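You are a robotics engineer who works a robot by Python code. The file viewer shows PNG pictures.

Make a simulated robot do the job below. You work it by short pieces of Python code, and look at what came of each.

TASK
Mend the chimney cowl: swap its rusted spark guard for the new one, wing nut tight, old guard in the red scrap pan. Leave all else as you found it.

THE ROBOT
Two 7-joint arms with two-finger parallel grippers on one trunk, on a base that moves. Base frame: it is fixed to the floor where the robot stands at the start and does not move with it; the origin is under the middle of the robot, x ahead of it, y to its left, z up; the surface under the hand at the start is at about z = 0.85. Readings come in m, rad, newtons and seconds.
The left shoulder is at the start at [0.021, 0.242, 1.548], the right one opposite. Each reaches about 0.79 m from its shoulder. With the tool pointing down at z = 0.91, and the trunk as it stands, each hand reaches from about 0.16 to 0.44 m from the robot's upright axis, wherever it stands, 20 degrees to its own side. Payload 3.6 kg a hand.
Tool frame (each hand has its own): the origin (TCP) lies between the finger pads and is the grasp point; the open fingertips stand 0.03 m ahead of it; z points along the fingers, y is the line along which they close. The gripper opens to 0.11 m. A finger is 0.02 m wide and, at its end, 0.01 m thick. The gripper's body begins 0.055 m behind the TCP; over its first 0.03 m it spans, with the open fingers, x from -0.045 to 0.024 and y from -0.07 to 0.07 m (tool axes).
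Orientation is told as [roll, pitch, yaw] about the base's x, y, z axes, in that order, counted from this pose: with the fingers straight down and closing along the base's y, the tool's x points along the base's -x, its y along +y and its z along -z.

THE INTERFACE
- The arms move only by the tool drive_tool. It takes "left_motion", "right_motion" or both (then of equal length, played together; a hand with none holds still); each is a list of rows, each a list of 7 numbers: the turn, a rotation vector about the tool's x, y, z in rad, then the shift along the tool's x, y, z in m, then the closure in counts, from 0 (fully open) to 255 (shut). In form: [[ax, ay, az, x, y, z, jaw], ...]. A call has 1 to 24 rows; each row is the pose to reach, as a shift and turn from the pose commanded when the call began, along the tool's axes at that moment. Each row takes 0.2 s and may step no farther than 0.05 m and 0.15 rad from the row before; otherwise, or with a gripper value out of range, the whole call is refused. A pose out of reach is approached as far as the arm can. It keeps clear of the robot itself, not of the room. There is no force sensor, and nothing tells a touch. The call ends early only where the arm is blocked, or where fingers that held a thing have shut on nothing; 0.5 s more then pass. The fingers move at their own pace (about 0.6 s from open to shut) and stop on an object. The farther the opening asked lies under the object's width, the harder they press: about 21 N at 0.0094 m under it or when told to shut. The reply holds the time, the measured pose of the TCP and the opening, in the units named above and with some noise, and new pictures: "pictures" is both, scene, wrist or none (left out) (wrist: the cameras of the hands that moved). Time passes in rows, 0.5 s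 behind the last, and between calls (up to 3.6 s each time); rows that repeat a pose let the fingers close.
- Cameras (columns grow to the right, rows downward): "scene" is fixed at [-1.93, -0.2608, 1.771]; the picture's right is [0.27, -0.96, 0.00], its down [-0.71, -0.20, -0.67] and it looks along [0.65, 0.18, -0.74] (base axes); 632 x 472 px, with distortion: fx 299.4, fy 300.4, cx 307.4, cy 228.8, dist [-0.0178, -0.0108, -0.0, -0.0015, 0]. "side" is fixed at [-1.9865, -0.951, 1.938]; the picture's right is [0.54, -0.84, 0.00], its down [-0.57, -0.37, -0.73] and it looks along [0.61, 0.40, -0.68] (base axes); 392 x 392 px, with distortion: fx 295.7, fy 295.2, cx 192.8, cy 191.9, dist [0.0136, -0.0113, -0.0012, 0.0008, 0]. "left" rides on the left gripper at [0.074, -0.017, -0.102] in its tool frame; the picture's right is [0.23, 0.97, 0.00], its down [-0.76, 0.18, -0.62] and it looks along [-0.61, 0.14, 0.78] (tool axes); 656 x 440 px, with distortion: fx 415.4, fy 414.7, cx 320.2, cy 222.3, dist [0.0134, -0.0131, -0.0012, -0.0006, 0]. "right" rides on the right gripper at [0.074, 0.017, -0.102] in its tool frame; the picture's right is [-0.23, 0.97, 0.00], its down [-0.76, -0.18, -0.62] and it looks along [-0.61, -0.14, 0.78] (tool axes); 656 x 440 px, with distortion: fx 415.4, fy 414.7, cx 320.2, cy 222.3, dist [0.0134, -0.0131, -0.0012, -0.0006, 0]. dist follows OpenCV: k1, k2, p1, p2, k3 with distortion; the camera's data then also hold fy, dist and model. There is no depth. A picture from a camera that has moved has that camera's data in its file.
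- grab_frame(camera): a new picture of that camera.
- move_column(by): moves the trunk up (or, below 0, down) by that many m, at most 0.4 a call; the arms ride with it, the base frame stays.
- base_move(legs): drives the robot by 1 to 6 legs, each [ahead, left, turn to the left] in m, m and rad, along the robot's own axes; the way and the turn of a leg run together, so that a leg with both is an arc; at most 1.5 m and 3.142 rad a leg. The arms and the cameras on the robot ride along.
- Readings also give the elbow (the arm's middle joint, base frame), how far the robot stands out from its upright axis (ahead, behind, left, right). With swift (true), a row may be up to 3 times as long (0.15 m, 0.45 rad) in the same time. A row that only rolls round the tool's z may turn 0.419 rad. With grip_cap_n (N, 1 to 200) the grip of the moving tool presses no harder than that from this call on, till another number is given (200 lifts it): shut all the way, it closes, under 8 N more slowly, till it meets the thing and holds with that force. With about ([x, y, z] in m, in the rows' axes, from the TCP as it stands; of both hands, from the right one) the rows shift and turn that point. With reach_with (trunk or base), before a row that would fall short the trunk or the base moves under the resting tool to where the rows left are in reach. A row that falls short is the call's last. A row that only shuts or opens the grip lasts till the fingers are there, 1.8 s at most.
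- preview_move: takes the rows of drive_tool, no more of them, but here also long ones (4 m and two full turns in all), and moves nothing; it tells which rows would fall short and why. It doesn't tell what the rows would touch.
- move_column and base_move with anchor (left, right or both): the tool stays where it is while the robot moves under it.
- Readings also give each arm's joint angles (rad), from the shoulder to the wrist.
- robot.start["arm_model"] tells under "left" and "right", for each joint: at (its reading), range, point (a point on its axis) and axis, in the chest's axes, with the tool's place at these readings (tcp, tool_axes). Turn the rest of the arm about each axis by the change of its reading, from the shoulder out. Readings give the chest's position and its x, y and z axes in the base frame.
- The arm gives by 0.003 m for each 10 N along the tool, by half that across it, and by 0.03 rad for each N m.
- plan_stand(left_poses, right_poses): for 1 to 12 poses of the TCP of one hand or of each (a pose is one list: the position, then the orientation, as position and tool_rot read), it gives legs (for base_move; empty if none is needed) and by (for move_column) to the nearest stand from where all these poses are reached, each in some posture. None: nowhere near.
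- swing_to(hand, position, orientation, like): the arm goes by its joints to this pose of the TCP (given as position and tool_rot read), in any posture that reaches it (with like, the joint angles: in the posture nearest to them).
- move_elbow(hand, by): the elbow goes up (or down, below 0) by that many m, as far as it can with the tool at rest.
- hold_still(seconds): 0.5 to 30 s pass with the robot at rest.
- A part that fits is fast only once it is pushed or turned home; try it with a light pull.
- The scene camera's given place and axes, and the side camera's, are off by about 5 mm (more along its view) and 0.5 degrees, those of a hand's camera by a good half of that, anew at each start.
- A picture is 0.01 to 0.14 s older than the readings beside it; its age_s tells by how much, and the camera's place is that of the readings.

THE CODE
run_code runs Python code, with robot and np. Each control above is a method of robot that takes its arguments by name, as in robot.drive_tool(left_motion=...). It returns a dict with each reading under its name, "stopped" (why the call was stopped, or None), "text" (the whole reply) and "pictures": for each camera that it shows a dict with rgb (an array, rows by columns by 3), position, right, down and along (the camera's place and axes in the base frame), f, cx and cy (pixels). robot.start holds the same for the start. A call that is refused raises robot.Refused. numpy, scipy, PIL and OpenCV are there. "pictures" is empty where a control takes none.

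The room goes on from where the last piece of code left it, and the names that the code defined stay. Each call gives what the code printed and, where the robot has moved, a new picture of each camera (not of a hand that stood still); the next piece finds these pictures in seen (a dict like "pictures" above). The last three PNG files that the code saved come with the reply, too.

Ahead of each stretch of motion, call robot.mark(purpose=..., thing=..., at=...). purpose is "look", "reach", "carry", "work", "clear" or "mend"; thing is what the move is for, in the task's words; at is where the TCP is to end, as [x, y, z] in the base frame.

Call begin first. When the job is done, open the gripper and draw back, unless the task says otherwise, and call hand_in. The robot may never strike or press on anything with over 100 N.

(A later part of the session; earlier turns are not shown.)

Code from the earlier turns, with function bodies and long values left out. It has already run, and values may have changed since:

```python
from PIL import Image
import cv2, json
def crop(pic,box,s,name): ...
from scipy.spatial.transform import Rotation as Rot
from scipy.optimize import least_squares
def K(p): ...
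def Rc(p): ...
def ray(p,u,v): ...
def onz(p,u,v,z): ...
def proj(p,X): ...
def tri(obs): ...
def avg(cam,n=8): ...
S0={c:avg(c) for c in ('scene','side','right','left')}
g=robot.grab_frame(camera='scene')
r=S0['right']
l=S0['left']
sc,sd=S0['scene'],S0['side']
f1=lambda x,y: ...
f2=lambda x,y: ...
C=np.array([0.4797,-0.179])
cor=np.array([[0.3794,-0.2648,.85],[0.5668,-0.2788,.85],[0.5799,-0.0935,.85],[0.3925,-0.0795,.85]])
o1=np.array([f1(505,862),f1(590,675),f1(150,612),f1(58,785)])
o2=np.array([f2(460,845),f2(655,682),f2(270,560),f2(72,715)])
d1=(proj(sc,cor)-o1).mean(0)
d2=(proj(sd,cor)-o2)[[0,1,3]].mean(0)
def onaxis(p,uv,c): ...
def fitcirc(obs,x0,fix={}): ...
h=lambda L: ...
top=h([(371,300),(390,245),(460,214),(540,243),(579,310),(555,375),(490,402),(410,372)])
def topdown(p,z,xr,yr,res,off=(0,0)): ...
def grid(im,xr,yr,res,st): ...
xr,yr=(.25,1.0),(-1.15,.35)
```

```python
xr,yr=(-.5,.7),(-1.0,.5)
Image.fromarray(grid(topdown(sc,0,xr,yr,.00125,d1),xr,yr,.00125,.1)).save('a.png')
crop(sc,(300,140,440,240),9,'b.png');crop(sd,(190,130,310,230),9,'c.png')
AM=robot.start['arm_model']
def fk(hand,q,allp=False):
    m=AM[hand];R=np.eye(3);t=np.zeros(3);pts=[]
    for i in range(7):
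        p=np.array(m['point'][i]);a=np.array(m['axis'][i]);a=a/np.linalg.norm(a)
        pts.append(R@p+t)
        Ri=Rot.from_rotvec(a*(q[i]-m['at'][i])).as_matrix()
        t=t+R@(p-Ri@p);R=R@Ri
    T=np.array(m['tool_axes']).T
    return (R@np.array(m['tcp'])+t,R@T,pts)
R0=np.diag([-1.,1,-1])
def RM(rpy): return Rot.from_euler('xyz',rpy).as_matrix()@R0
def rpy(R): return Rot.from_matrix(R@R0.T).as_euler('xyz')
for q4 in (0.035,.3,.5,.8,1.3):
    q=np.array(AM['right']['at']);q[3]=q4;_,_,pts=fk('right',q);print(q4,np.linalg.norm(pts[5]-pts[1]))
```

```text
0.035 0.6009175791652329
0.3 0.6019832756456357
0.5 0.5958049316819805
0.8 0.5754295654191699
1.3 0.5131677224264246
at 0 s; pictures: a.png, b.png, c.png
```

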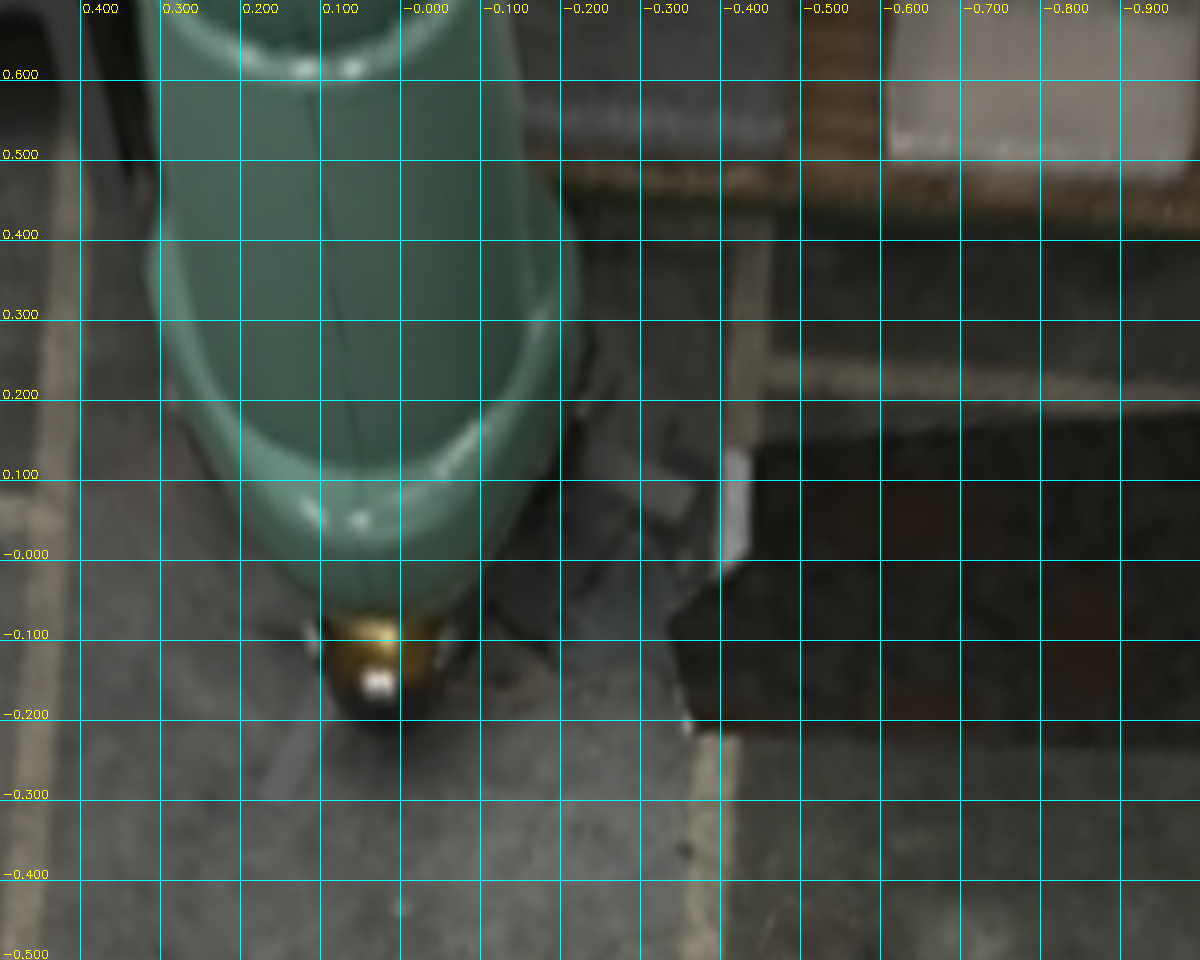

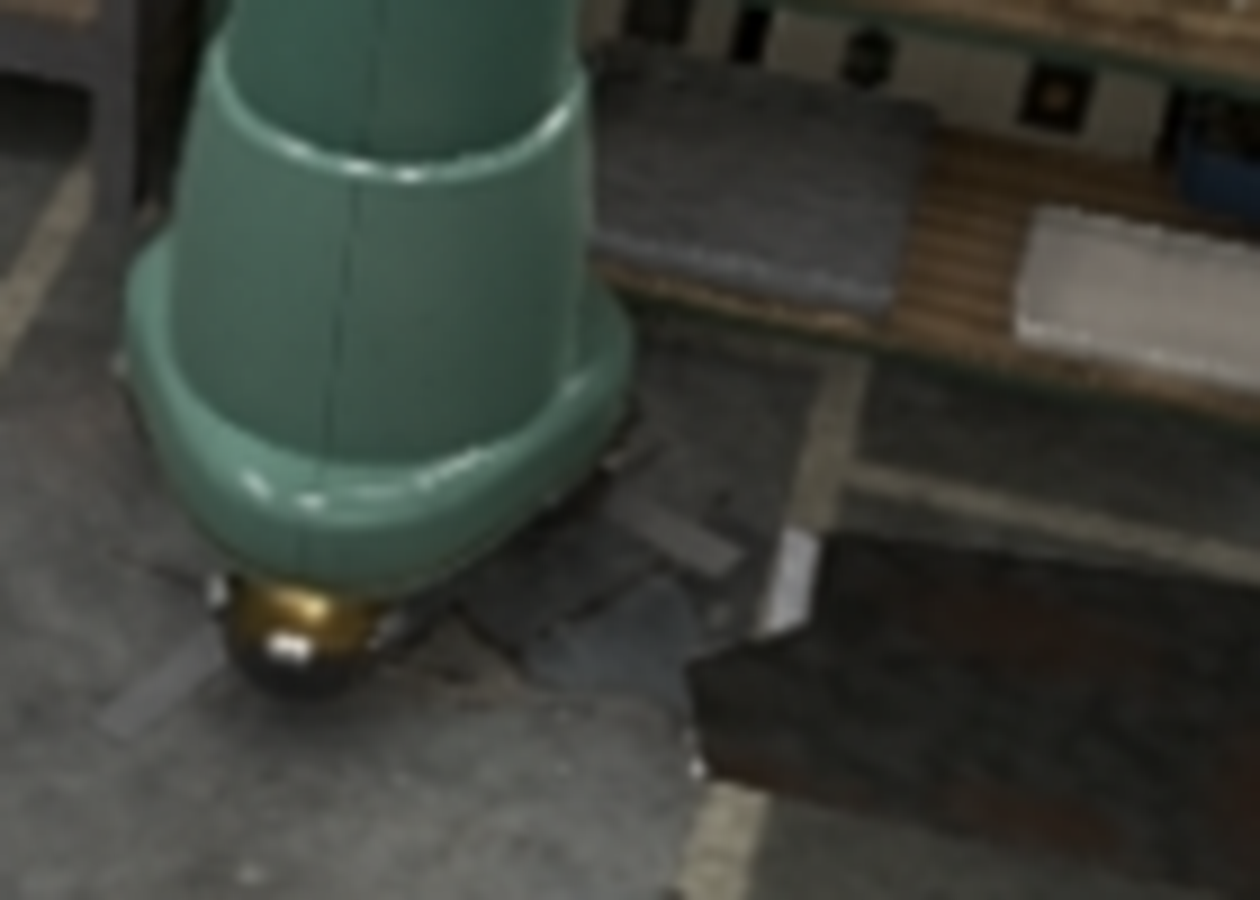

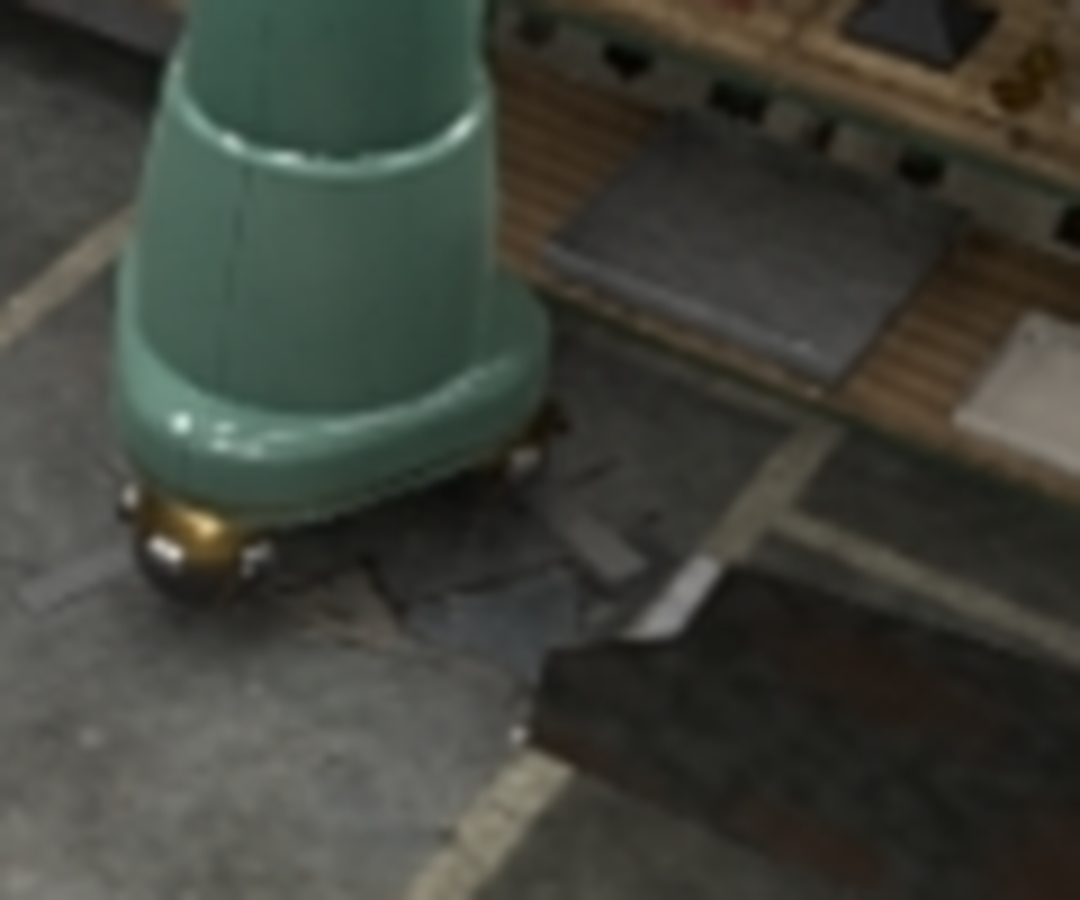

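```python
for i in range(4):
    p=robot.grab_frame(camera='right')['pictures']['right'];print(p['position'],p['right'],p['along'],p['age_s'])
st=robot.start
for hd in ('left','right'):
    t,R,_=fk(hd,st[hd+'_joint angles']);A=np.array(st['chest axes']).T
    print(hd,np.array(st['chest position'])+A@t,rpy(A@R),st[hd+'_position'])
def orth(M):
    u,s,v=np.linalg.svd(M);return u@v
CP={'left':np.array([.074,-.017,-.102]),'right':np.array([.074,.017,-.102])}
for hd in ('left','right'):
    p=S0[hd];R=RM(st[hd+'_tool_rot']);print(hd,Rc(p)@R, p['position']-R@CP[hd])
print(robot.preview_move(left_motion=[[0,0,0,0,0,0.01,0]]))
```

```text
[ 0.2737 -0.3064  1.2958] [0.2276 0.9737 0.0004] [ 0.6051 -0.1411 -0.7835] 0.036
[ 0.2737 -0.3064  1.2958] [0.2276 0.9737 0.0004] [ 0.6051 -0.1411 -0.7835] 0.036
[ 0.2737 -0.3064  1.2958] [0.2276 0.9737 0.0004] [ 0.6051 -0.1411 -0.7835] 0.036
[ 0.2737 -0.3064  1.2958] [0.2276 0.9737 0.0004] [ 0.6051 -0.1411 -0.7835] 0.036
left [0.467  0.0479 1.1938] [-0.      0.0003 -0.0013] [0.4676, 0.047, 1.1924]
right [ 0.3451 -0.3225  1.1952] [ 0.0012  0.0018 -0.0012] [0.3457, -0.3232, 1.1953]
left [[ 0.2258  0.9742 -0.0004]
 [-0.7623  0.1764 -0.6226]
 [-0.6065  0.1408  0.7825]] [0.4676 0.0486 1.1937]
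right [[-0.2276  0.9737 -0.0018]
 [-0.7617 -0.1791 -0.6227]
 [-0.6067 -0.1403  0.7824]] [ 0.3475 -0.3235  1.1937]
{'stopped': None, 'text': 'every row is in reach', 'every row is in reach': '', 'pictures': {}}
at 0 s; pictures: scene, side
```

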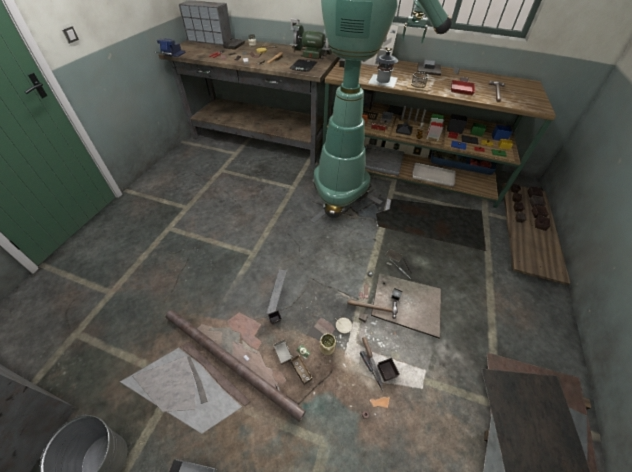

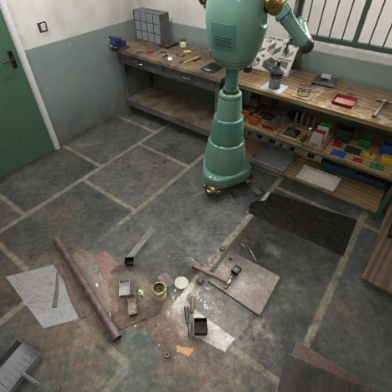

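```python
LOG=[]
def fkw(rep,hd):
    t,R,_=fk(hd,rep[hd+'_joint angles']);A=orth(np.array(rep['chest axes']).T)
    return np.array(rep['chest position'])+A@t,orth(A@R)
def show(rep,hands=('left','right')):
    global last
    last=rep;LOG.append({k:v for k,v in rep.items() if k!='pictures'})
    print('t',rep['time'],'stopped',rep['stopped'],'base',rep['robot x, y, heading'],'chest',rep['chest position'])
    for hd in hands:
        t,R=fkw(rep,hd)
        print(' ',hd,rep[hd+'_position'],rep[hd+'_tool_rot'],'w',rep[hd+'_gripper_width'],'fk',t,rpy(R),'q',rep[hd+'_joint angles'],'el',rep[hd+'_elbow'])
robot.mark(purpose='reach',thing='wing nut',at=[0.4795,-0.179,1.085])
show(robot.base_move(legs=[[0.09,-0.29,0.0]],anchor='left'))
print(last['text'])
```

```text
t 3.0 stopped None base [0.0321, -0.1049, -0.008] chest [0.0292, -0.0932, 1.5474]
  left [0.4658, 0.0501, 1.1937] [-0.001, -0.002, -0.002] w 0.11 fk [0.4659 0.0511 1.1933] [-0.002  -0.0011 -0.0028] q [0.414, -0.162, -0.134, 1.614, 1.134, -2.805, 1.382] el [0.2031, 0.0831, 1.2766]
  right [0.3741, -0.4236, 1.1967] [-0.001, -0.001, -0.005] w 0.1098 fk [ 0.375  -0.4234  1.1967] [-0.0034 -0.0014 -0.0036] q [0.201, 0.782, -0.328, 1.993, 1.684, -2.306, 1.386] el [0.1227, -0.5606, 1.3292]
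time: 3.0
left_position: [0.4658, 0.0501, 1.1937]
left_tool_rot: [-0.001, -0.002, -0.002]
left_gripper_width: 0.11
left_joint angles: [0.414, -0.162, -0.134, 1.614, 1.134, -2.805, 1.382]
left_elbow: [0.2031, 0.0831, 1.2766]
right_position: [0.3741, -0.4236, 1.1967]
right_tool_rot: [-0.001, -0.001, -0.005]
right_gripper_width: 0.1098
right_joint angles: [0.201, 0.782, -0.328, 1.993, 1.684, -2.306, 1.386]
right_elbow: [0.1227, -0.5606, 1.3292]
trunk travel left (down, up): [-0.66, 0.103]
robot x, y, heading: [0.0321, -0.1049, -0.008]
stands out: [0.483, 0.306, 0.313, 0.525]
chest position: [0.0292, -0.0932, 1.5474]
chest axes: [[1.0, -0.0029, 0.0008], [0.003, 1.0, -0.0063], [-0.0008, 0.0063, 1.0]]
cut short: leg 1
at 3 s; pictures: scene, right, side
```

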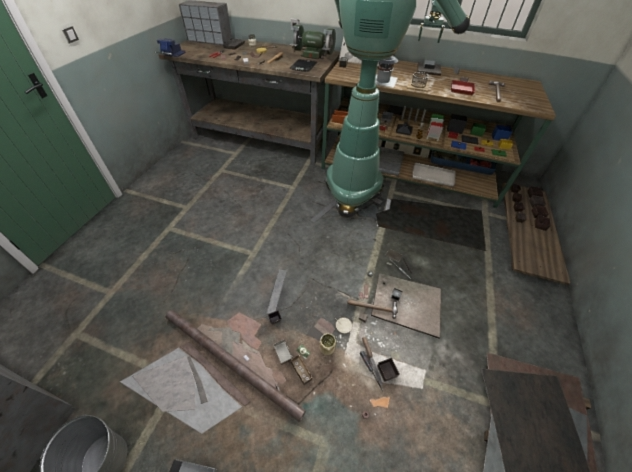

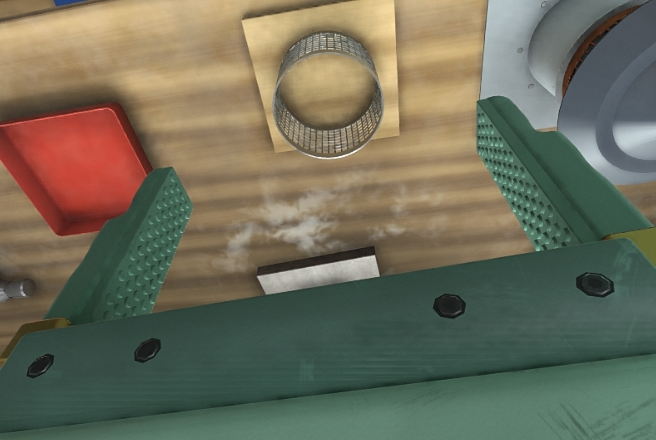

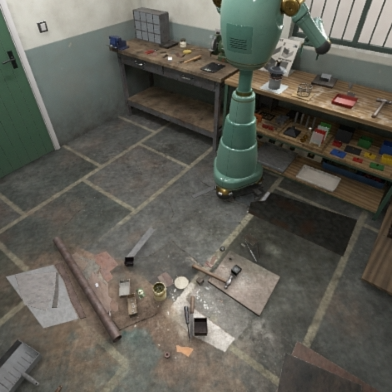

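```python
S1=dict(seen)
def ik(hd,pos,R,chest,q0,elz=None):
    lo,hi=np.array(AM[hd]['range']).T; lo=lo.copy();hi=hi.copy();lo[6]=-9;hi[6]=9
    def res(q):
        t,Rq,pts=fk(hd,q)
        e=list((t+chest-pos)*10)+list(Rot.from_matrix(orth(Rq)@R.T).as_rotvec()*2)
        if elz is not None:e.append((pts[3][2]+chest[2]-elz)*.5)
        return e
    s=least_squares(res,np.clip(q0,lo+1e-3,hi-1e-3),bounds=(lo,hi));return s.x,np.abs(s.fun[:6]).max()/10,fk(hd,s.x)[2][3]+chest
for cz in (1.548,1.348):
  ch=np.array([.09,-.29,cz]);print('chest',cz)
  for hd,pos,yaw in [('left',[.48,-.179,1.085],0),('left',[.48,-.179,1.13],0),('left',[.48,.03,1.1],0),('right',[.48,-.179,1.06],0),('right',[.48,-.179,1.16],0),('right',[.48,-.23,1.15],0),('right',[.46,-.49,1.15],0),('right',[.46,-.49,.93],0),('right',[.5,-.8,.93],0),('right',[.615,-.56,.92],0)]:
    for dz in (-.22,-.14,-.06):
        q,e,el=ik(hd,np.array(pos),RM([0,0,yaw]),ch,last[hd+'_joint angles'],cz+dz)
        print(hd,pos,q.round(2),round(e,4),el.round(2))
```

```text
chest 1.548
left [0.48, -0.179, 1.085] [ 0.71  0.4  -1.23  1.5   1.34 -1.75  1.55] 0.0 [0.31 0.05 1.33]
left [0.48, -0.179, 1.085] [ 1.1   0.42 -1.82  1.5   1.51 -1.34  1.61] 0.0 [0.37 0.05 1.41]
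left [0.48, -0.179, 1.085] [ 1.44  0.24 -2.36  1.5   1.69 -0.87  1.6 ] 0.0 [0.41 0.   1.49]
left [0.48, -0.179, 1.13] [ 0.69  0.41 -1.11  1.63  1.44 -1.97  1.65] 0.0 [0.31 0.05 1.33]
left [0.48, -0.179, 1.13] [ 1.07  0.48 -1.65  1.63  1.56 -1.56  1.69] 0.0 [0.36 0.07 1.41]
left [0.48, -0.179, 1.13] [ 1.42  0.38 -2.13  1.63  1.67 -1.14  1.67] 0.0 [0.4  0.04 1.49]
left [0.48, 0.03, 1.1] [ 0.36  0.73 -0.64  1.61  1.37 -1.83  1.07] 0.0 [0.22 0.15 1.33]
left [0.48, 0.03, 1.1] [ 0.81  0.93 -1.35  1.61  1.5  -1.42  1.13] 0.0 [0.27 0.18 1.41]
left [0.48, 0.03, 1.1] [ 1.37  0.86 -2.17  1.61  1.62 -0.97  1.13] 0.0 [0.32 0.17 1.49]
right [0.48, -0.179, 1.06] [ 0.72 -0.4  -1.05  0.58  0.92 -1.56  1.37] 0.0001 [ 0.3  -0.39  1.35]
right [0.48, -0.179, 1.06] [ 1.06 -0.4  -2.08  0.58  1.87 -1.2   1.44] 0.0 [ 0.34 -0.39  1.4 ]
right [0.48, -0.179, 1.06] [ 1.08 -0.4  -2.12  0.59  1.9  -1.18  1.44] 0.0005 [ 0.35 -0.39  1.4 ]
right [0.48, -0.179, 1.16] [ 0.6  -0.4  -0.74  1.05  0.9  -2.17  1.6 ] 0.0 [ 0.28 -0.39  1.33]
right [0.48, -0.179, 1.16] [ 1.09 -0.19 -1.58  1.05  1.63 -1.7   1.8 ] 0.0 [ 0.38 -0.44  1.41]
right [0.48, -0.179, 1.16] [ 1.42 -0.29 -2.12  1.05  2.04 -1.24  1.69] 0.0 [ 0.4  -0.42  1.49]
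right [0.48, -0.23, 1.15] [ 0.73 -0.1  -1.08  1.25  1.31 -2.09  1.77] 0.0 [ 0.32 -0.47  1.33]
right [0.48, -0.23, 1.15] [ 1.11 -0.02 -1.65  1.25  1.64 -1.64  1.82] 0.0 [ 0.39 -0.5   1.41]
right [0.48, -0.23, 1.15] [ 1.42 -0.12 -2.11  1.25  1.92 -1.21  1.74] 0.0 [ 0.41 -0.47  1.49]
right [0.46, -0.49, 1.15] [ 0.52  0.63 -0.89  1.84  1.5  -2.07  1.57] 0.0 [ 0.26 -0.7   1.33]
right [0.46, -0.49, 1.15] [ 0.94  0.77 -1.45  1.84  1.55 -1.66  1.59] 0.0 [ 0.31 -0.73  1.41]
right [0.46, -0.49, 1.15] [ 1.38  0.71 -2.03  1.84  1.59 -1.25  1.6 ] 0.0 [ 0.36 -0.72  1.49]
right [0.46, -0.49, 0.93] [ 0.76  0.4  -1.73  1.    1.31 -0.95  1.12] 0.0 [ 0.31 -0.63  1.33]
right [0.46, -0.49, 0.93] [ 1.08  0.19 -2.57  1.    1.8  -0.49  1.13] 0.0001 [ 0.37 -0.58  1.38]
right [0.46, -0.49, 0.93] [ 1.08  0.19 -2.57  1.    1.8  -0.49  1.13] 0.0003 [ 0.37 -0.58  1.38]
right [0.5, -0.8, 0.93] [ 0.62  0.43  0.01  0.19  0.69 -0.97 -0.28] 0.0172 [ 0.3  -0.66  1.33]
right [0.5, -0.8, 0.93] [ 0.62  0.42  0.14  0.19  0.57 -0.97 -0.3 ] 0.0172 [ 0.3  -0.66  1.33]
right [0.5, -0.8, 0.93] [ 0.63  0.4   0.3   0.18  0.41 -0.97 -0.32] 0.0173 [ 0.3  -0.66  1.34]
right [0.615, -0.56, 0.92] [ 0.75  0.1  -0.65  0.19  0.85 -0.89  0.27] 0.0352 [ 0.34 -0.54  1.34]
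right [0.615, -0.56, 0.92] [ 0.74  0.07 -0.32  0.19  0.57 -0.91  0.23] 0.0351 [ 0.34 -0.54  1.34]
right [0.615, -0.56, 0.92] [ 0.74  0.05 -0.1   0.19  0.37 -0.91  0.2 ] 0.0351 [ 0.34 -0.54  1.34]
chest 1.348
left [0.48, -0.179, 1.085] [ 0.27 -0.4  -0.15  1.96  0.85 -2.86  1.27] 0.0391 [ 0.21 -0.17  1.08]
left [0.48, -0.179, 1.085] [ 0.27 -0.4  -0.15  1.96  0.85 -2.86  1.27] 0.0391 [ 0.21 -0.17  1.08]
left [0.48, -0.179, 1.085] [ 0.27 -0.4  -0.15  1.96  0.85 -2.86  1.27] 0.0391 [ 0.21 -0.17  1.08]
left [0.48, -0.179, 1.13] [ 0.29 -0.4  -0.19  2.04  0.83 -2.86  1.27] 0.0601 [ 0.22 -0.18  1.08]
left [0.48, -0.179, 1.13] [ 0.29 -0.4  -0.19  2.04  0.83 -2.86  1.27] 0.0601 [ 0.22 -0.18  1.08]
left [0.48, -0.179, 1.13] [ 0.29 -0.4  -0.19  2.03  0.83 -2.86  1.27] 0.06 [ 0.22 -0.18  1.08]
left [0.48, 0.03, 1.1] [ 0.69 -0.4   0.66  1.92  0.44 -2.86  0.39] 0.0154 [ 0.31 -0.15  1.14]
left [0.48, 0.03, 1.1] [ 0.69 -0.4   0.66  1.92  0.44 -2.86  0.38] 0.0156 [ 0.31 -0.15  1.14]
left [0.48, 0.03, 1.1] [ 0.69 -0.4   0.66  1.92  0.44 -2.86  0.38] 0.0158 [ 0.31 -0.15  1.14]
right [0.48, -0.179, 1.06] [ 0.72 -0.4  -0.75  1.25  1.41 -2.71  2.07] 0.0 [ 0.31 -0.39  1.15]
right [0.48, -0.179, 1.06] [ 1.05 -0.19 -1.23  1.25  1.73 -2.22  2.07] 0.0 [ 0.38 -0.45  1.21]
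right [0.48, -0.179, 1.06] [ 1.38 -0.15 -1.66  1.25  1.95 -1.75  1.96] 0.0 [ 0.41 -0.46  1.29]
right [0.48, -0.179, 1.16] [ 1.1  -0.28 -0.98  1.31  2.16 -2.86  2.56] 0.0003 [ 0.38 -0.42  1.23]
right [0.48, -0.179, 1.16] [ 1.1  -0.28 -0.98  1.31  2.16 -2.86  2.56] 0.0001 [ 0.38 -0.42  1.23]
right [0.48, -0.179, 1.16] [ 1.34 -0.17 -1.28  1.31  2.1  -2.29  2.24] 0.0 [ 0.41 -0.45  1.29]
right [0.48, -0.23, 1.15] [ 1.09 -0.1  -1.02  1.51  2.27 -2.86  2.61] 0.0003 [ 0.39 -0.48  1.22]
right [0.48, -0.23, 1.15] [ 1.09 -0.1  -1.02  1.51  2.28 -2.86  2.61] 0.0 [ 0.39 -0.48  1.22]
right [0.48, -0.23, 1.15] [ 1.36  0.01 -1.34  1.51  2.13 -2.22  2.23] 0.0 [ 0.42 -0.51  1.29]
right [0.46, -0.49, 1.15] [ 0.93  0.68 -0.81  2.09  2.56 -2.86  2.43] 0.0002 [ 0.33 -0.71  1.21]
right [0.46, -0.49, 1.15] [ 0.93  0.69 -0.81  2.09  2.56 -2.86  2.43] 0.0 [ 0.33 -0.71  1.21]
right [0.46, -0.49, 1.15] [ 1.26  0.83 -1.23  2.09  2.22 -2.2   1.98] 0.0 [ 0.33 -0.74  1.29]
right [0.46, -0.49, 0.93] [ 0.53  0.63 -0.94  1.79  1.44 -1.97  1.52] 0.0 [ 0.26 -0.7   1.13]
right [0.46, -0.49, 0.93] [ 0.96  0.75 -1.53  1.79  1.51 -1.56  1.56] 0.0 [ 0.31 -0.72  1.21]
right [0.46, -0.49, 0.93] [ 1.4   0.67 -2.11  1.79  1.56 -1.15  1.58] 0.0 [ 0.36 -0.7   1.29]
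right [0.5, -0.8, 0.93] [ 0.35  0.67 -0.02  1.22  1.29 -1.99  0.45] 0.0 [ 0.22 -0.72  1.13]
right [0.5, -0.8, 0.93] [ 0.57  1.02 -0.79  1.22  1.63 -1.55  0.5 ] 0.0 [ 0.22 -0.79  1.21]
right [0.5, -0.8, 0.93] [ 1.26  1.1  -1.91  1.22  1.96 -1.1   0.41] 0.0 [ 0.26 -0.8   1.29]
right [0.615, -0.56, 0.92] [ 0.69  0.18 -0.26  0.96  0.94 -1.96  0.74] 0.0 [ 0.33 -0.58  1.13]
right [0.615, -0.56, 0.92] [ 1.04  0.5  -1.37  0.96  1.65 -1.49  0.9 ] 0.0 [ 0.36 -0.66  1.21]
right [0.615, -0.56, 0.92] [ 1.43  0.41 -2.3   0.96  2.25 -1.01  0.72] 0.0 [ 0.4  -0.63  1.29]
at 3 s; pictures: none, as the robot has not moved
```

```python
show(robot.base_move(legs=[[0.06,-0.175,0.0]]))
print(last['text'][-120:])
```

```text
t 5.6 stopped None base [0.096, -0.2765, -0.004] chest [0.0908, -0.2913, 1.5484]
  left [0.526, -0.1317, 1.1937] [0.005, -0.001, -0.003] w 0.11 fk [ 0.5279 -0.1321  1.1953] [ 0.0029  0.0004 -0.0035] q [0.422, -0.079, -0.182, 1.621, 1.264, -2.817, 1.457] el [0.2658, -0.0686, 1.2767]
  right [0.4367, -0.6067, 1.1933] [0.006, -0.001, -0.004] w 0.1098 fk [ 0.437  -0.6065  1.1951] [ 0.0029 -0.0001 -0.0039] q [0.229, 0.775, -0.367, 2.005, 1.695, -2.33, 1.438] el [0.1915, -0.7305, 1.3312]
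position: [0.0908, -0.2913, 1.5484]
chest axes: [[1.0, -0.0034, -0.0002], [0.0034, 1.0, 0.0083], [0.0001, -0.0083, 1.0]]
at 6 s; pictures: scene, right, left, side
```

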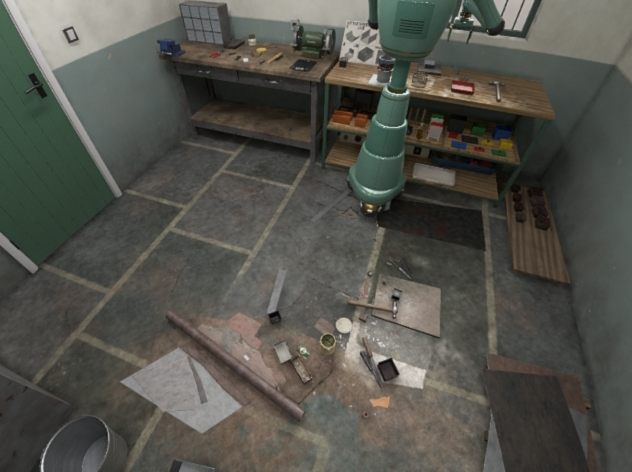

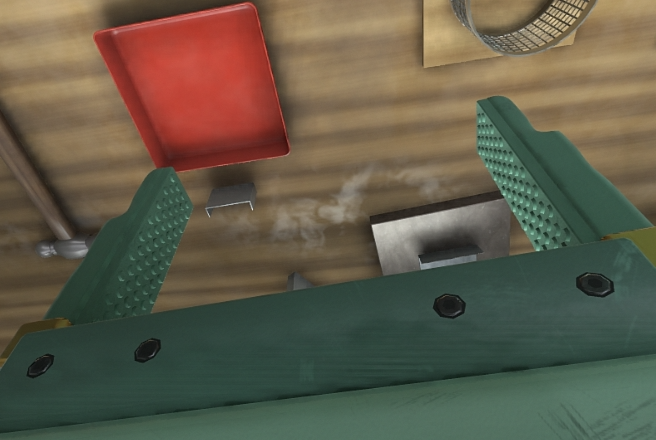

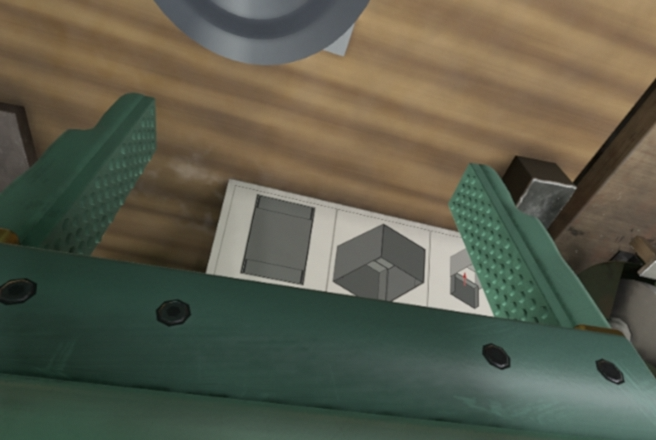

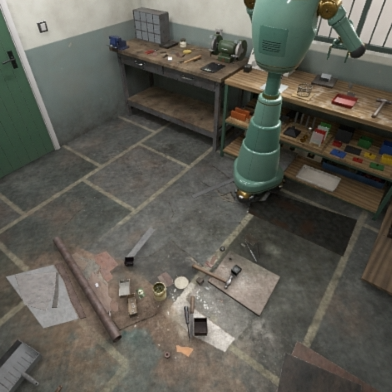

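```python
S2=dict(seen)
r1,r2=S1['right'],S2['right']
print('board',tri([(r,320,175),(r1,399,135),(r2,573,43)]))
print('board',tri([(r1,276,151),(r2,424,67)]))
print('pan',tri([(r,52,145),(r1,117,101),(r2,254,2)]))
for uv in [(94,32),(254,1),(290,155),(160,174)]: print(onz(r2,*uv,.88))
print('plate',tri([(l,166,74),(S2['left'],344,55)]))
def jawc(w): return float(np.clip(255*(1-w/0.11),0,255))
JAW={'left':0.,'right':0.}
def cur(hd):
    t,R=fkw(last,hd)
    return .65*t+.35*np.array(last[hd+'_position']),R
from scipy.interpolate import PchipInterpolator
def dense(hd,wps,rad=0.03):
    # wps: (pos, R or None, jaw or None); corners are rounded
    p0,Ra=cur(hd);Ps=[p0];Rs=[Ra];Js=[JAW[hd]]
    for w in wps:
        Ps.append(np.array(w[0],float));Rs.append(Rs[-1] if w[1] is None else w[1]);Js.append(Js[-1] if w[2] is None else w[2])
    P=[];Q=[];J=[]
    for i in range(len(wps)):
        rv=Rot.from_matrix(Rs[i].T@Rs[i+1]).as_rotvec()
        n=max(2,int(max(np.linalg.norm(Ps[i+1]-Ps[i]),np.linalg.norm(rv)/3)/.001))
        s=np.arange(n+(i==len(wps)-1))/n
        P+=list(Ps[i]+s[:,None]*(Ps[i+1]-Ps[i]));J+=list(Js[i]+s*(Js[i+1]-Js[i]))
        Q+=list((Rot.from_matrix(Ra.T@Rs[i])*Rot.from_rotvec(s[:,None]*rv)).as_rotvec())
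    D=np.c_[np.array(Q),(np.array(P)-p0)@Ra,J]
    k=min(int(rad/.001),len(D)-1)
    if k>0 and len(wps)>1:
        E=np.r_[2*D[0]-D[k:0:-1],D,2*D[-1]-D[-2:-k-2:-1]]
        D=np.stack([np.convolve(E[:,j],np.ones(2*k+1)/(2*k+1),'valid') for j in range(7)],1)
    return D
def cost(D,v,w): return np.r_[0,np.cumsum(np.maximum(np.linalg.norm(np.diff(D[:,3:6],axis=0),axis=1)/v,np.linalg.norm(np.diff(D[:,:3],axis=0),axis=1)/w)+1e-9)]
def prof(n):
    sp=np.ones(n)
    if n>=5: sp[0]=.45;sp[1]=.85;sp[-2]=.7;sp[-1]=.3
    elif n>=2: sp[-1]=.6
    return np.cumsum(sp)/sp.sum(),sp.sum()
def plan(v=.04,w=.135,rad=.03,nmin=1,**hw):
    Ds={hd:dense(hd,wp,rad) for hd,wp in hw.items()};cs={hd:cost(D,v,w) for hd,D in Ds.items()}
    L=max(c[-1] for c in cs.values());n=nmin
    while prof(n)[1]<L:n+=1
    s=prof(n)[0];out={}
    for hd,D in Ds.items():
        rows=np.stack([np.interp(s*cs[hd][-1],cs[hd],D[:,j]) for j in range(7)],1);rows[:,6]=np.clip(rows[:,6],0,255).round()
        out[hd+'_motion']=rows.tolist()
    return out
def run(m,**kw):
    rep=robot.drive_tool(**m,**kw)
    for k,rows in m.items(): JAW[k.split('_')[0]]=rows[-1][6]
    show(rep,[k.split('_')[0] for k in m])
    ex=rep['text'].split('chest axes')[1].split('\n')[1:]
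    if ex: print('  EXTRA',ex)
    return rep
def tilt(axis,ang,R): return Rot.from_rotvec(np.array(axis,float)*ang).as_matrix()@R
Rview=tilt([1,0,0],np.radians(35),RM([0,0,np.pi/2]))
m=plan(left=[([.4795,-.179,1.135],RM([0,0,-np.pi/2]),jawc(.06))],right=[([.47,-.345,1.09],Rview,jawc(.11))])
print(len(m['left_motion']),robot.preview_move(**m)['text'])
```

```text
board (array([ 0.5386, -0.3691,  0.8581]), [array([-0.5, -0.3]), array([ 0.4, -0.3]), array([-0. ,  0.8])])
board (array([ 0.5279, -0.5159,  0.8549]), [array([0. , 0.2]), array([-0.1, -0.1])])
pan (array([ 0.4297, -0.6693,  0.8523]), [array([-1.1, -0.5]), array([1.4, 0.7]), array([-0.4, -0.1])])
[ 0.4156 -0.8174  0.88  ]
[ 0.425  -0.6637  0.88  ]
[ 0.5825 -0.6753  0.88  ]
[ 0.5718 -0.8297  0.88  ]
plate (array([ 0.5776, -0.0937,  0.851 ]), [array([-0.5, -1.9]), array([0.1, 1.9])])
15 every row is in reach
at 6 s; pictures: scene, side
```

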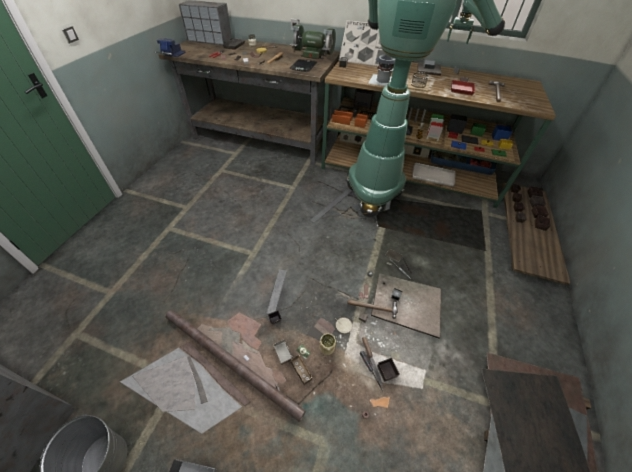

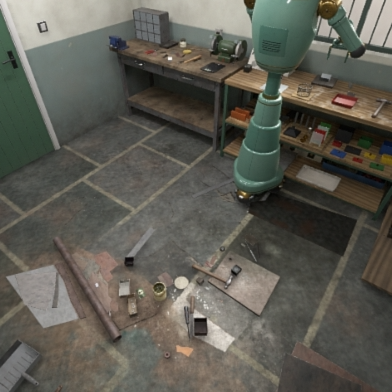

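```python
robot.mark(purpose='reach',thing='wing nut',at=[0.4795,-0.179,1.135])
run(m)
```

```text
t 9.8 stopped None base [0.0959, -0.2761, -0.004] chest [0.0887, -0.2866, 1.5478]
  left [0.4798, -0.1758, 1.1332] [-0.002, 0.0, -1.573] w 0.0611 fk [ 0.4793 -0.1745  1.1341] [-0.0002 -0.0009 -1.5727] q [0.405, 0.192, -0.658, 1.639, 1.267, -2.323, -0.024] el [0.2563, 0.008, 1.2718]
  right [0.4703, -0.3413, 1.0892] [-0.003, -0.605, 1.571] w 0.1098 fk [ 0.4695 -0.3403  1.0898] [-0.0027 -0.6063  1.5717] q [0.264, 0.223, -0.541, 1.511, 1.33, -1.6, -0.635] el [0.2159, -0.5743, 1.2551]
at 10 s; pictures: scene, right, left, side
```

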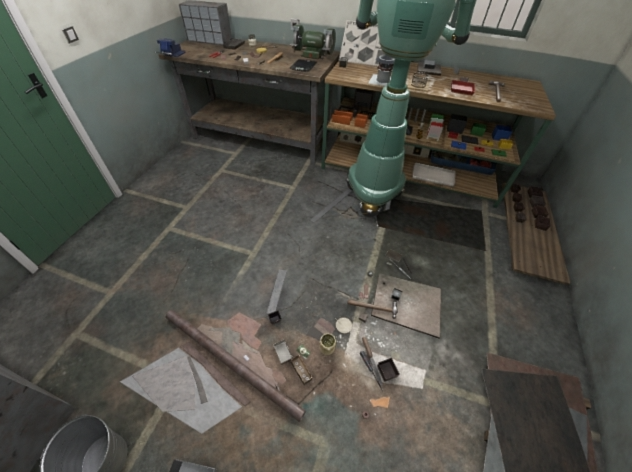

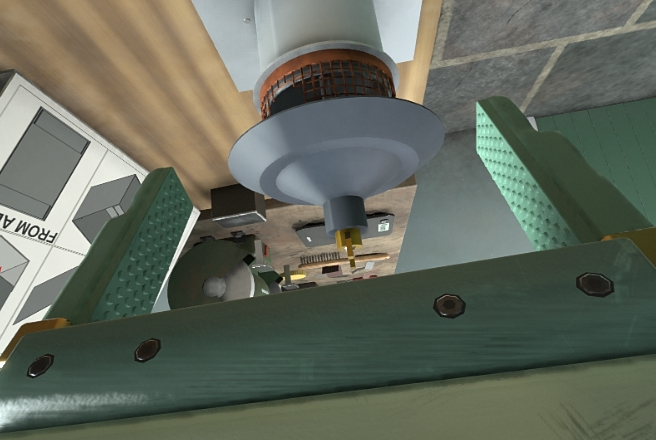

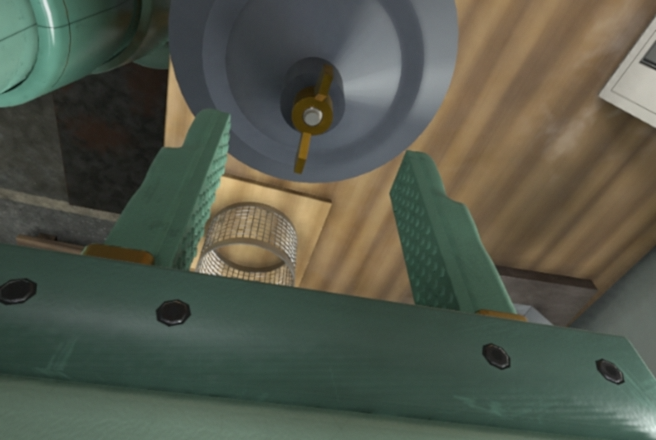

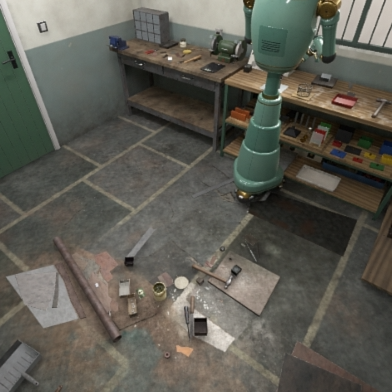

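```python
S3={c:avg(c,4) for c in ('left','right')}
crop(S3['left'],(260,40,370,190),7,'a.png');crop(S3['right'],(300,180,400,280),9,'b.png');crop(S3['right'],(220,0,450,160),6,'c.png')
for c in S3: print(S3[c]['position'],seen[c]['position'])
```

```text
[ 0.4612 -0.1022  1.2353] [ 0.4612 -0.1022  1.2353]
[ 0.4534 -0.4599  1.1318] [ 0.4534 -0.4599  1.1318]
at 10 s; pictures: a.png, b.png, c.png
```

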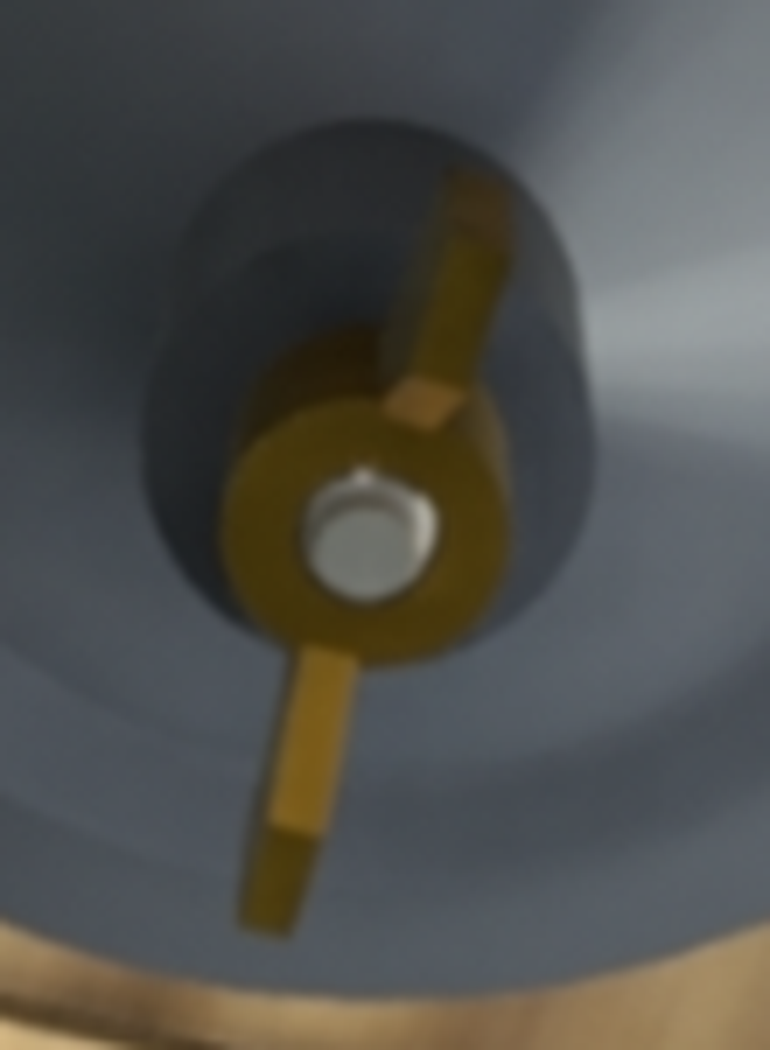

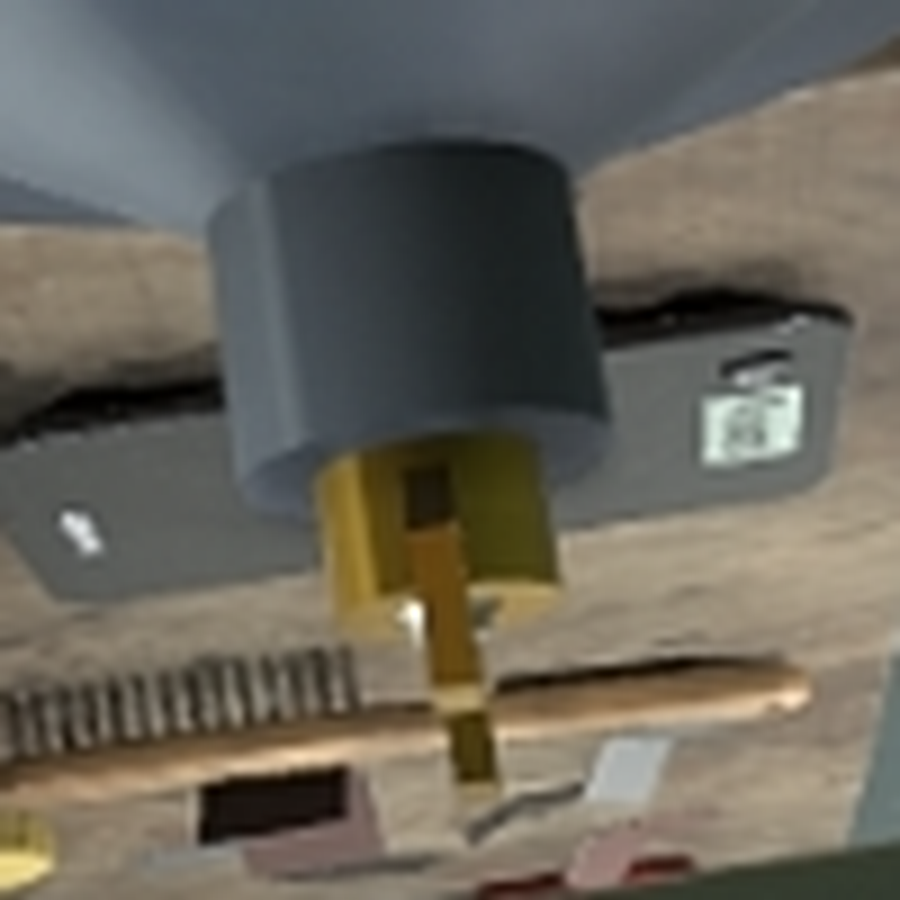

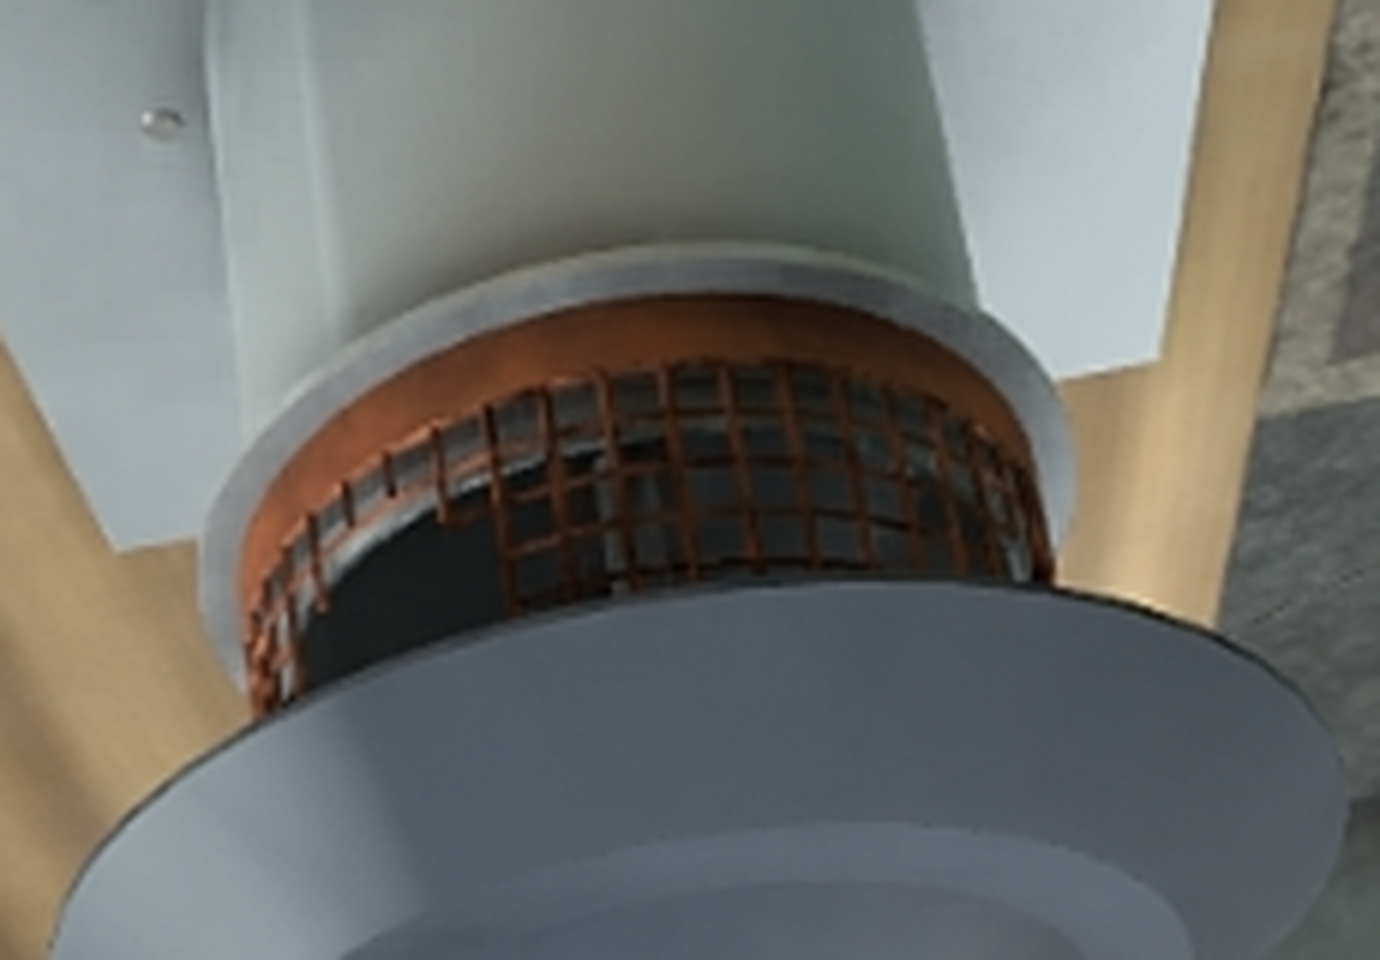

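```python
def F(box,s): return lambda x,y:(box[0]+x/s-.5,box[1]+y/s-.5)
l3,r3=S3['left'],S3['right'];fa=F((260,40),7);fb=F((300,180),9);fc=F((220,0),6)
print('hubtop',tri([(l3,*fa(367,530)),(r3,*fb(450,607))]))
print('knobtop',tri([(l3,*fa(370,445)),(r3,*fb(425,465))]))
print('wing -y peak',tri([(l3,*fa(297,828)),(r3,*fb(463,712))]))
print('wing -y end',tri([(l3,*fa(265,934)),(r3,*fb(460,688))]))
print('wing +y peak',tri([(l3,*fa(440,382)),(r3,*fb(477,783))]))
print('wing +y end',tri([(l3,*fa(482,240)),(r3,*fb(479,797))]))
print('hub',fitcirc([(l3,[fa(*a) for a in [(222,530),(512,535),(365,396),(370,666),(260,440),(470,625),(260,625)]])],[.48,-.18,1.06,.008],{'z':1.063}))
print('hood',fitcirc([(r3,[fc(*a) for a in [(50,950),(130,810),(300,700),(600,600),(900,578),(1200,625),(1350,790)]]),(l3,[(168,30),(180,95),(235,157),(315,182),(395,160),(445,100),(458,40)])],[.48,-.18,1.0,.08]))
print('flange',fitcirc([(r3,[fc(*a) for a in [(197,570),(235,455),(340,355),(520,278),(720,255),(900,278),(1030,350),(1076,470),(215,650)]])],[.48,-.179,.93,.06],{'y':-.179}))
print('guardbot',fitcirc([(r3,[fc(*a) for a in [(240,560),(275,470),(380,382),(540,315),(720,293),(900,320),(1000,385)]])],[.48,-.179,.93,.06],{'y':-.179}))
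print('pipetop',fitcirc([(r3,[fc(*a) for a in [(280,630),(330,550),(420,490),(570,437),(740,420),(900,450),(1020,560)]])],[.48,-.179,.93,.06],{'y':-.179}))
print('knob', [onaxis(r3,fb(*a),C) for a in [(208,235),(570,180),(240,490),(610,440),(335,622),(562,590)]])
print('plate',onz(r3,*fc(117,552),.851),onz(r3,*fc(1163,360),.851))
print('fingertips L',[onz(l3,*a,1.134-.03) for a in [(231,114),(407,151),(228,150),(390,190)]])
```

```text
hubtop (array([ 0.4764, -0.178 ,  1.0647]), [array([3.8, 1.3]), array([ 2.5, -0.6])])
knobtop (array([ 0.4765, -0.1774,  1.0529]), [array([4.1, 1.4]), array([ 2.7, -0.7])])
wing -y peak (array([ 0.4754, -0.1931,  1.0761]), [array([3.7, 1.2]), array([ 2.5, -0.6])])
wing -y end (array([ 0.4748, -0.2012,  1.0761]), [array([3.2, 1. ]), array([ 2.3, -0.6])])
wing +y peak (array([ 0.4777, -0.1635,  1.0759]), [array([4.2, 1.5]), array([ 2.4, -0.6])])
wing +y end (array([ 0.4783, -0.1553,  1.0755]), [array([4.7, 1.6]), array([ 2.5, -0.6])])
hub (array([ 0.4748, -0.1789,  1.063 ,  0.0091]), np.float64(9.00803662666003e-05))
hood (array([ 0.4762, -0.1785,  0.9971,  0.0792]), np.float64(0.001491035187405642))
flange (array([ 0.4785, -0.179 ,  0.9409,  0.0571]), np.float64(0.00034933968697269173))
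guardbot (array([ 0.4782, -0.179 ,  0.9423,  0.0525]), np.float64(0.0002710993872939191))
pipetop (array([ 0.4795, -0.179 ,  0.9557,  0.0486]), np.float64(0.00029799186380470127))
knob [array([ 0.4926, -0.1808,  1.0321]), array([ 0.4636, -0.1784,  1.0322]), array([ 0.4928, -0.1809,  1.0534]), array([ 0.4639, -0.1784,  1.0539]), array([ 0.487 , -0.1799,  1.0649]), array([ 0.4694, -0.1784,  1.0651])]
plate [ 0.5801 -0.0865  0.851 ] [ 0.391  -0.0729  0.851 ]
fingertips L [array([ 0.4451, -0.1661,  1.104 ]), array([ 0.5073, -0.1659,  1.104 ]), array([ 0.4453, -0.1799,  1.104 ]), array([ 0.5069, -0.1832,  1.104 ])]
at 10 s; pictures: none, as the robot has not moved
```

```python
C=np.array([.4782,-.178]);Y0=-np.pi/2-np.radians(4.3)
robot.mark(purpose='reach',thing='wing nut',at=[*C,1.086])
run(plan(v=.02,left=[([*C,1.086],RM([0,0,Y0]),jawc(.034))]))
S4={c:avg(c,2) for c in ('left','right')}
crop(S4['left'],(220,60,420,280),5,'a.png');crop(S4['right'],(290,170,410,280),8,'b.png')
```

```text
t 10.8 stopped None base [0.0959, -0.2761, -0.004] chest [0.0884, -0.2865, 1.5478]
  left [0.4782, -0.1776, 1.0849] [-0.002, -0.004, -1.645] w 0.0342 fk [ 0.4779 -0.1789  1.086 ] [-0.0004 -0.0051 -1.6443] q [0.398, 0.199, -0.728, 1.503, 1.11, -2.058, -0.251] el [0.2529, 0.0069, 1.2695]
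at 11 s; pictures: scene, left, side, a.png, b.png
```

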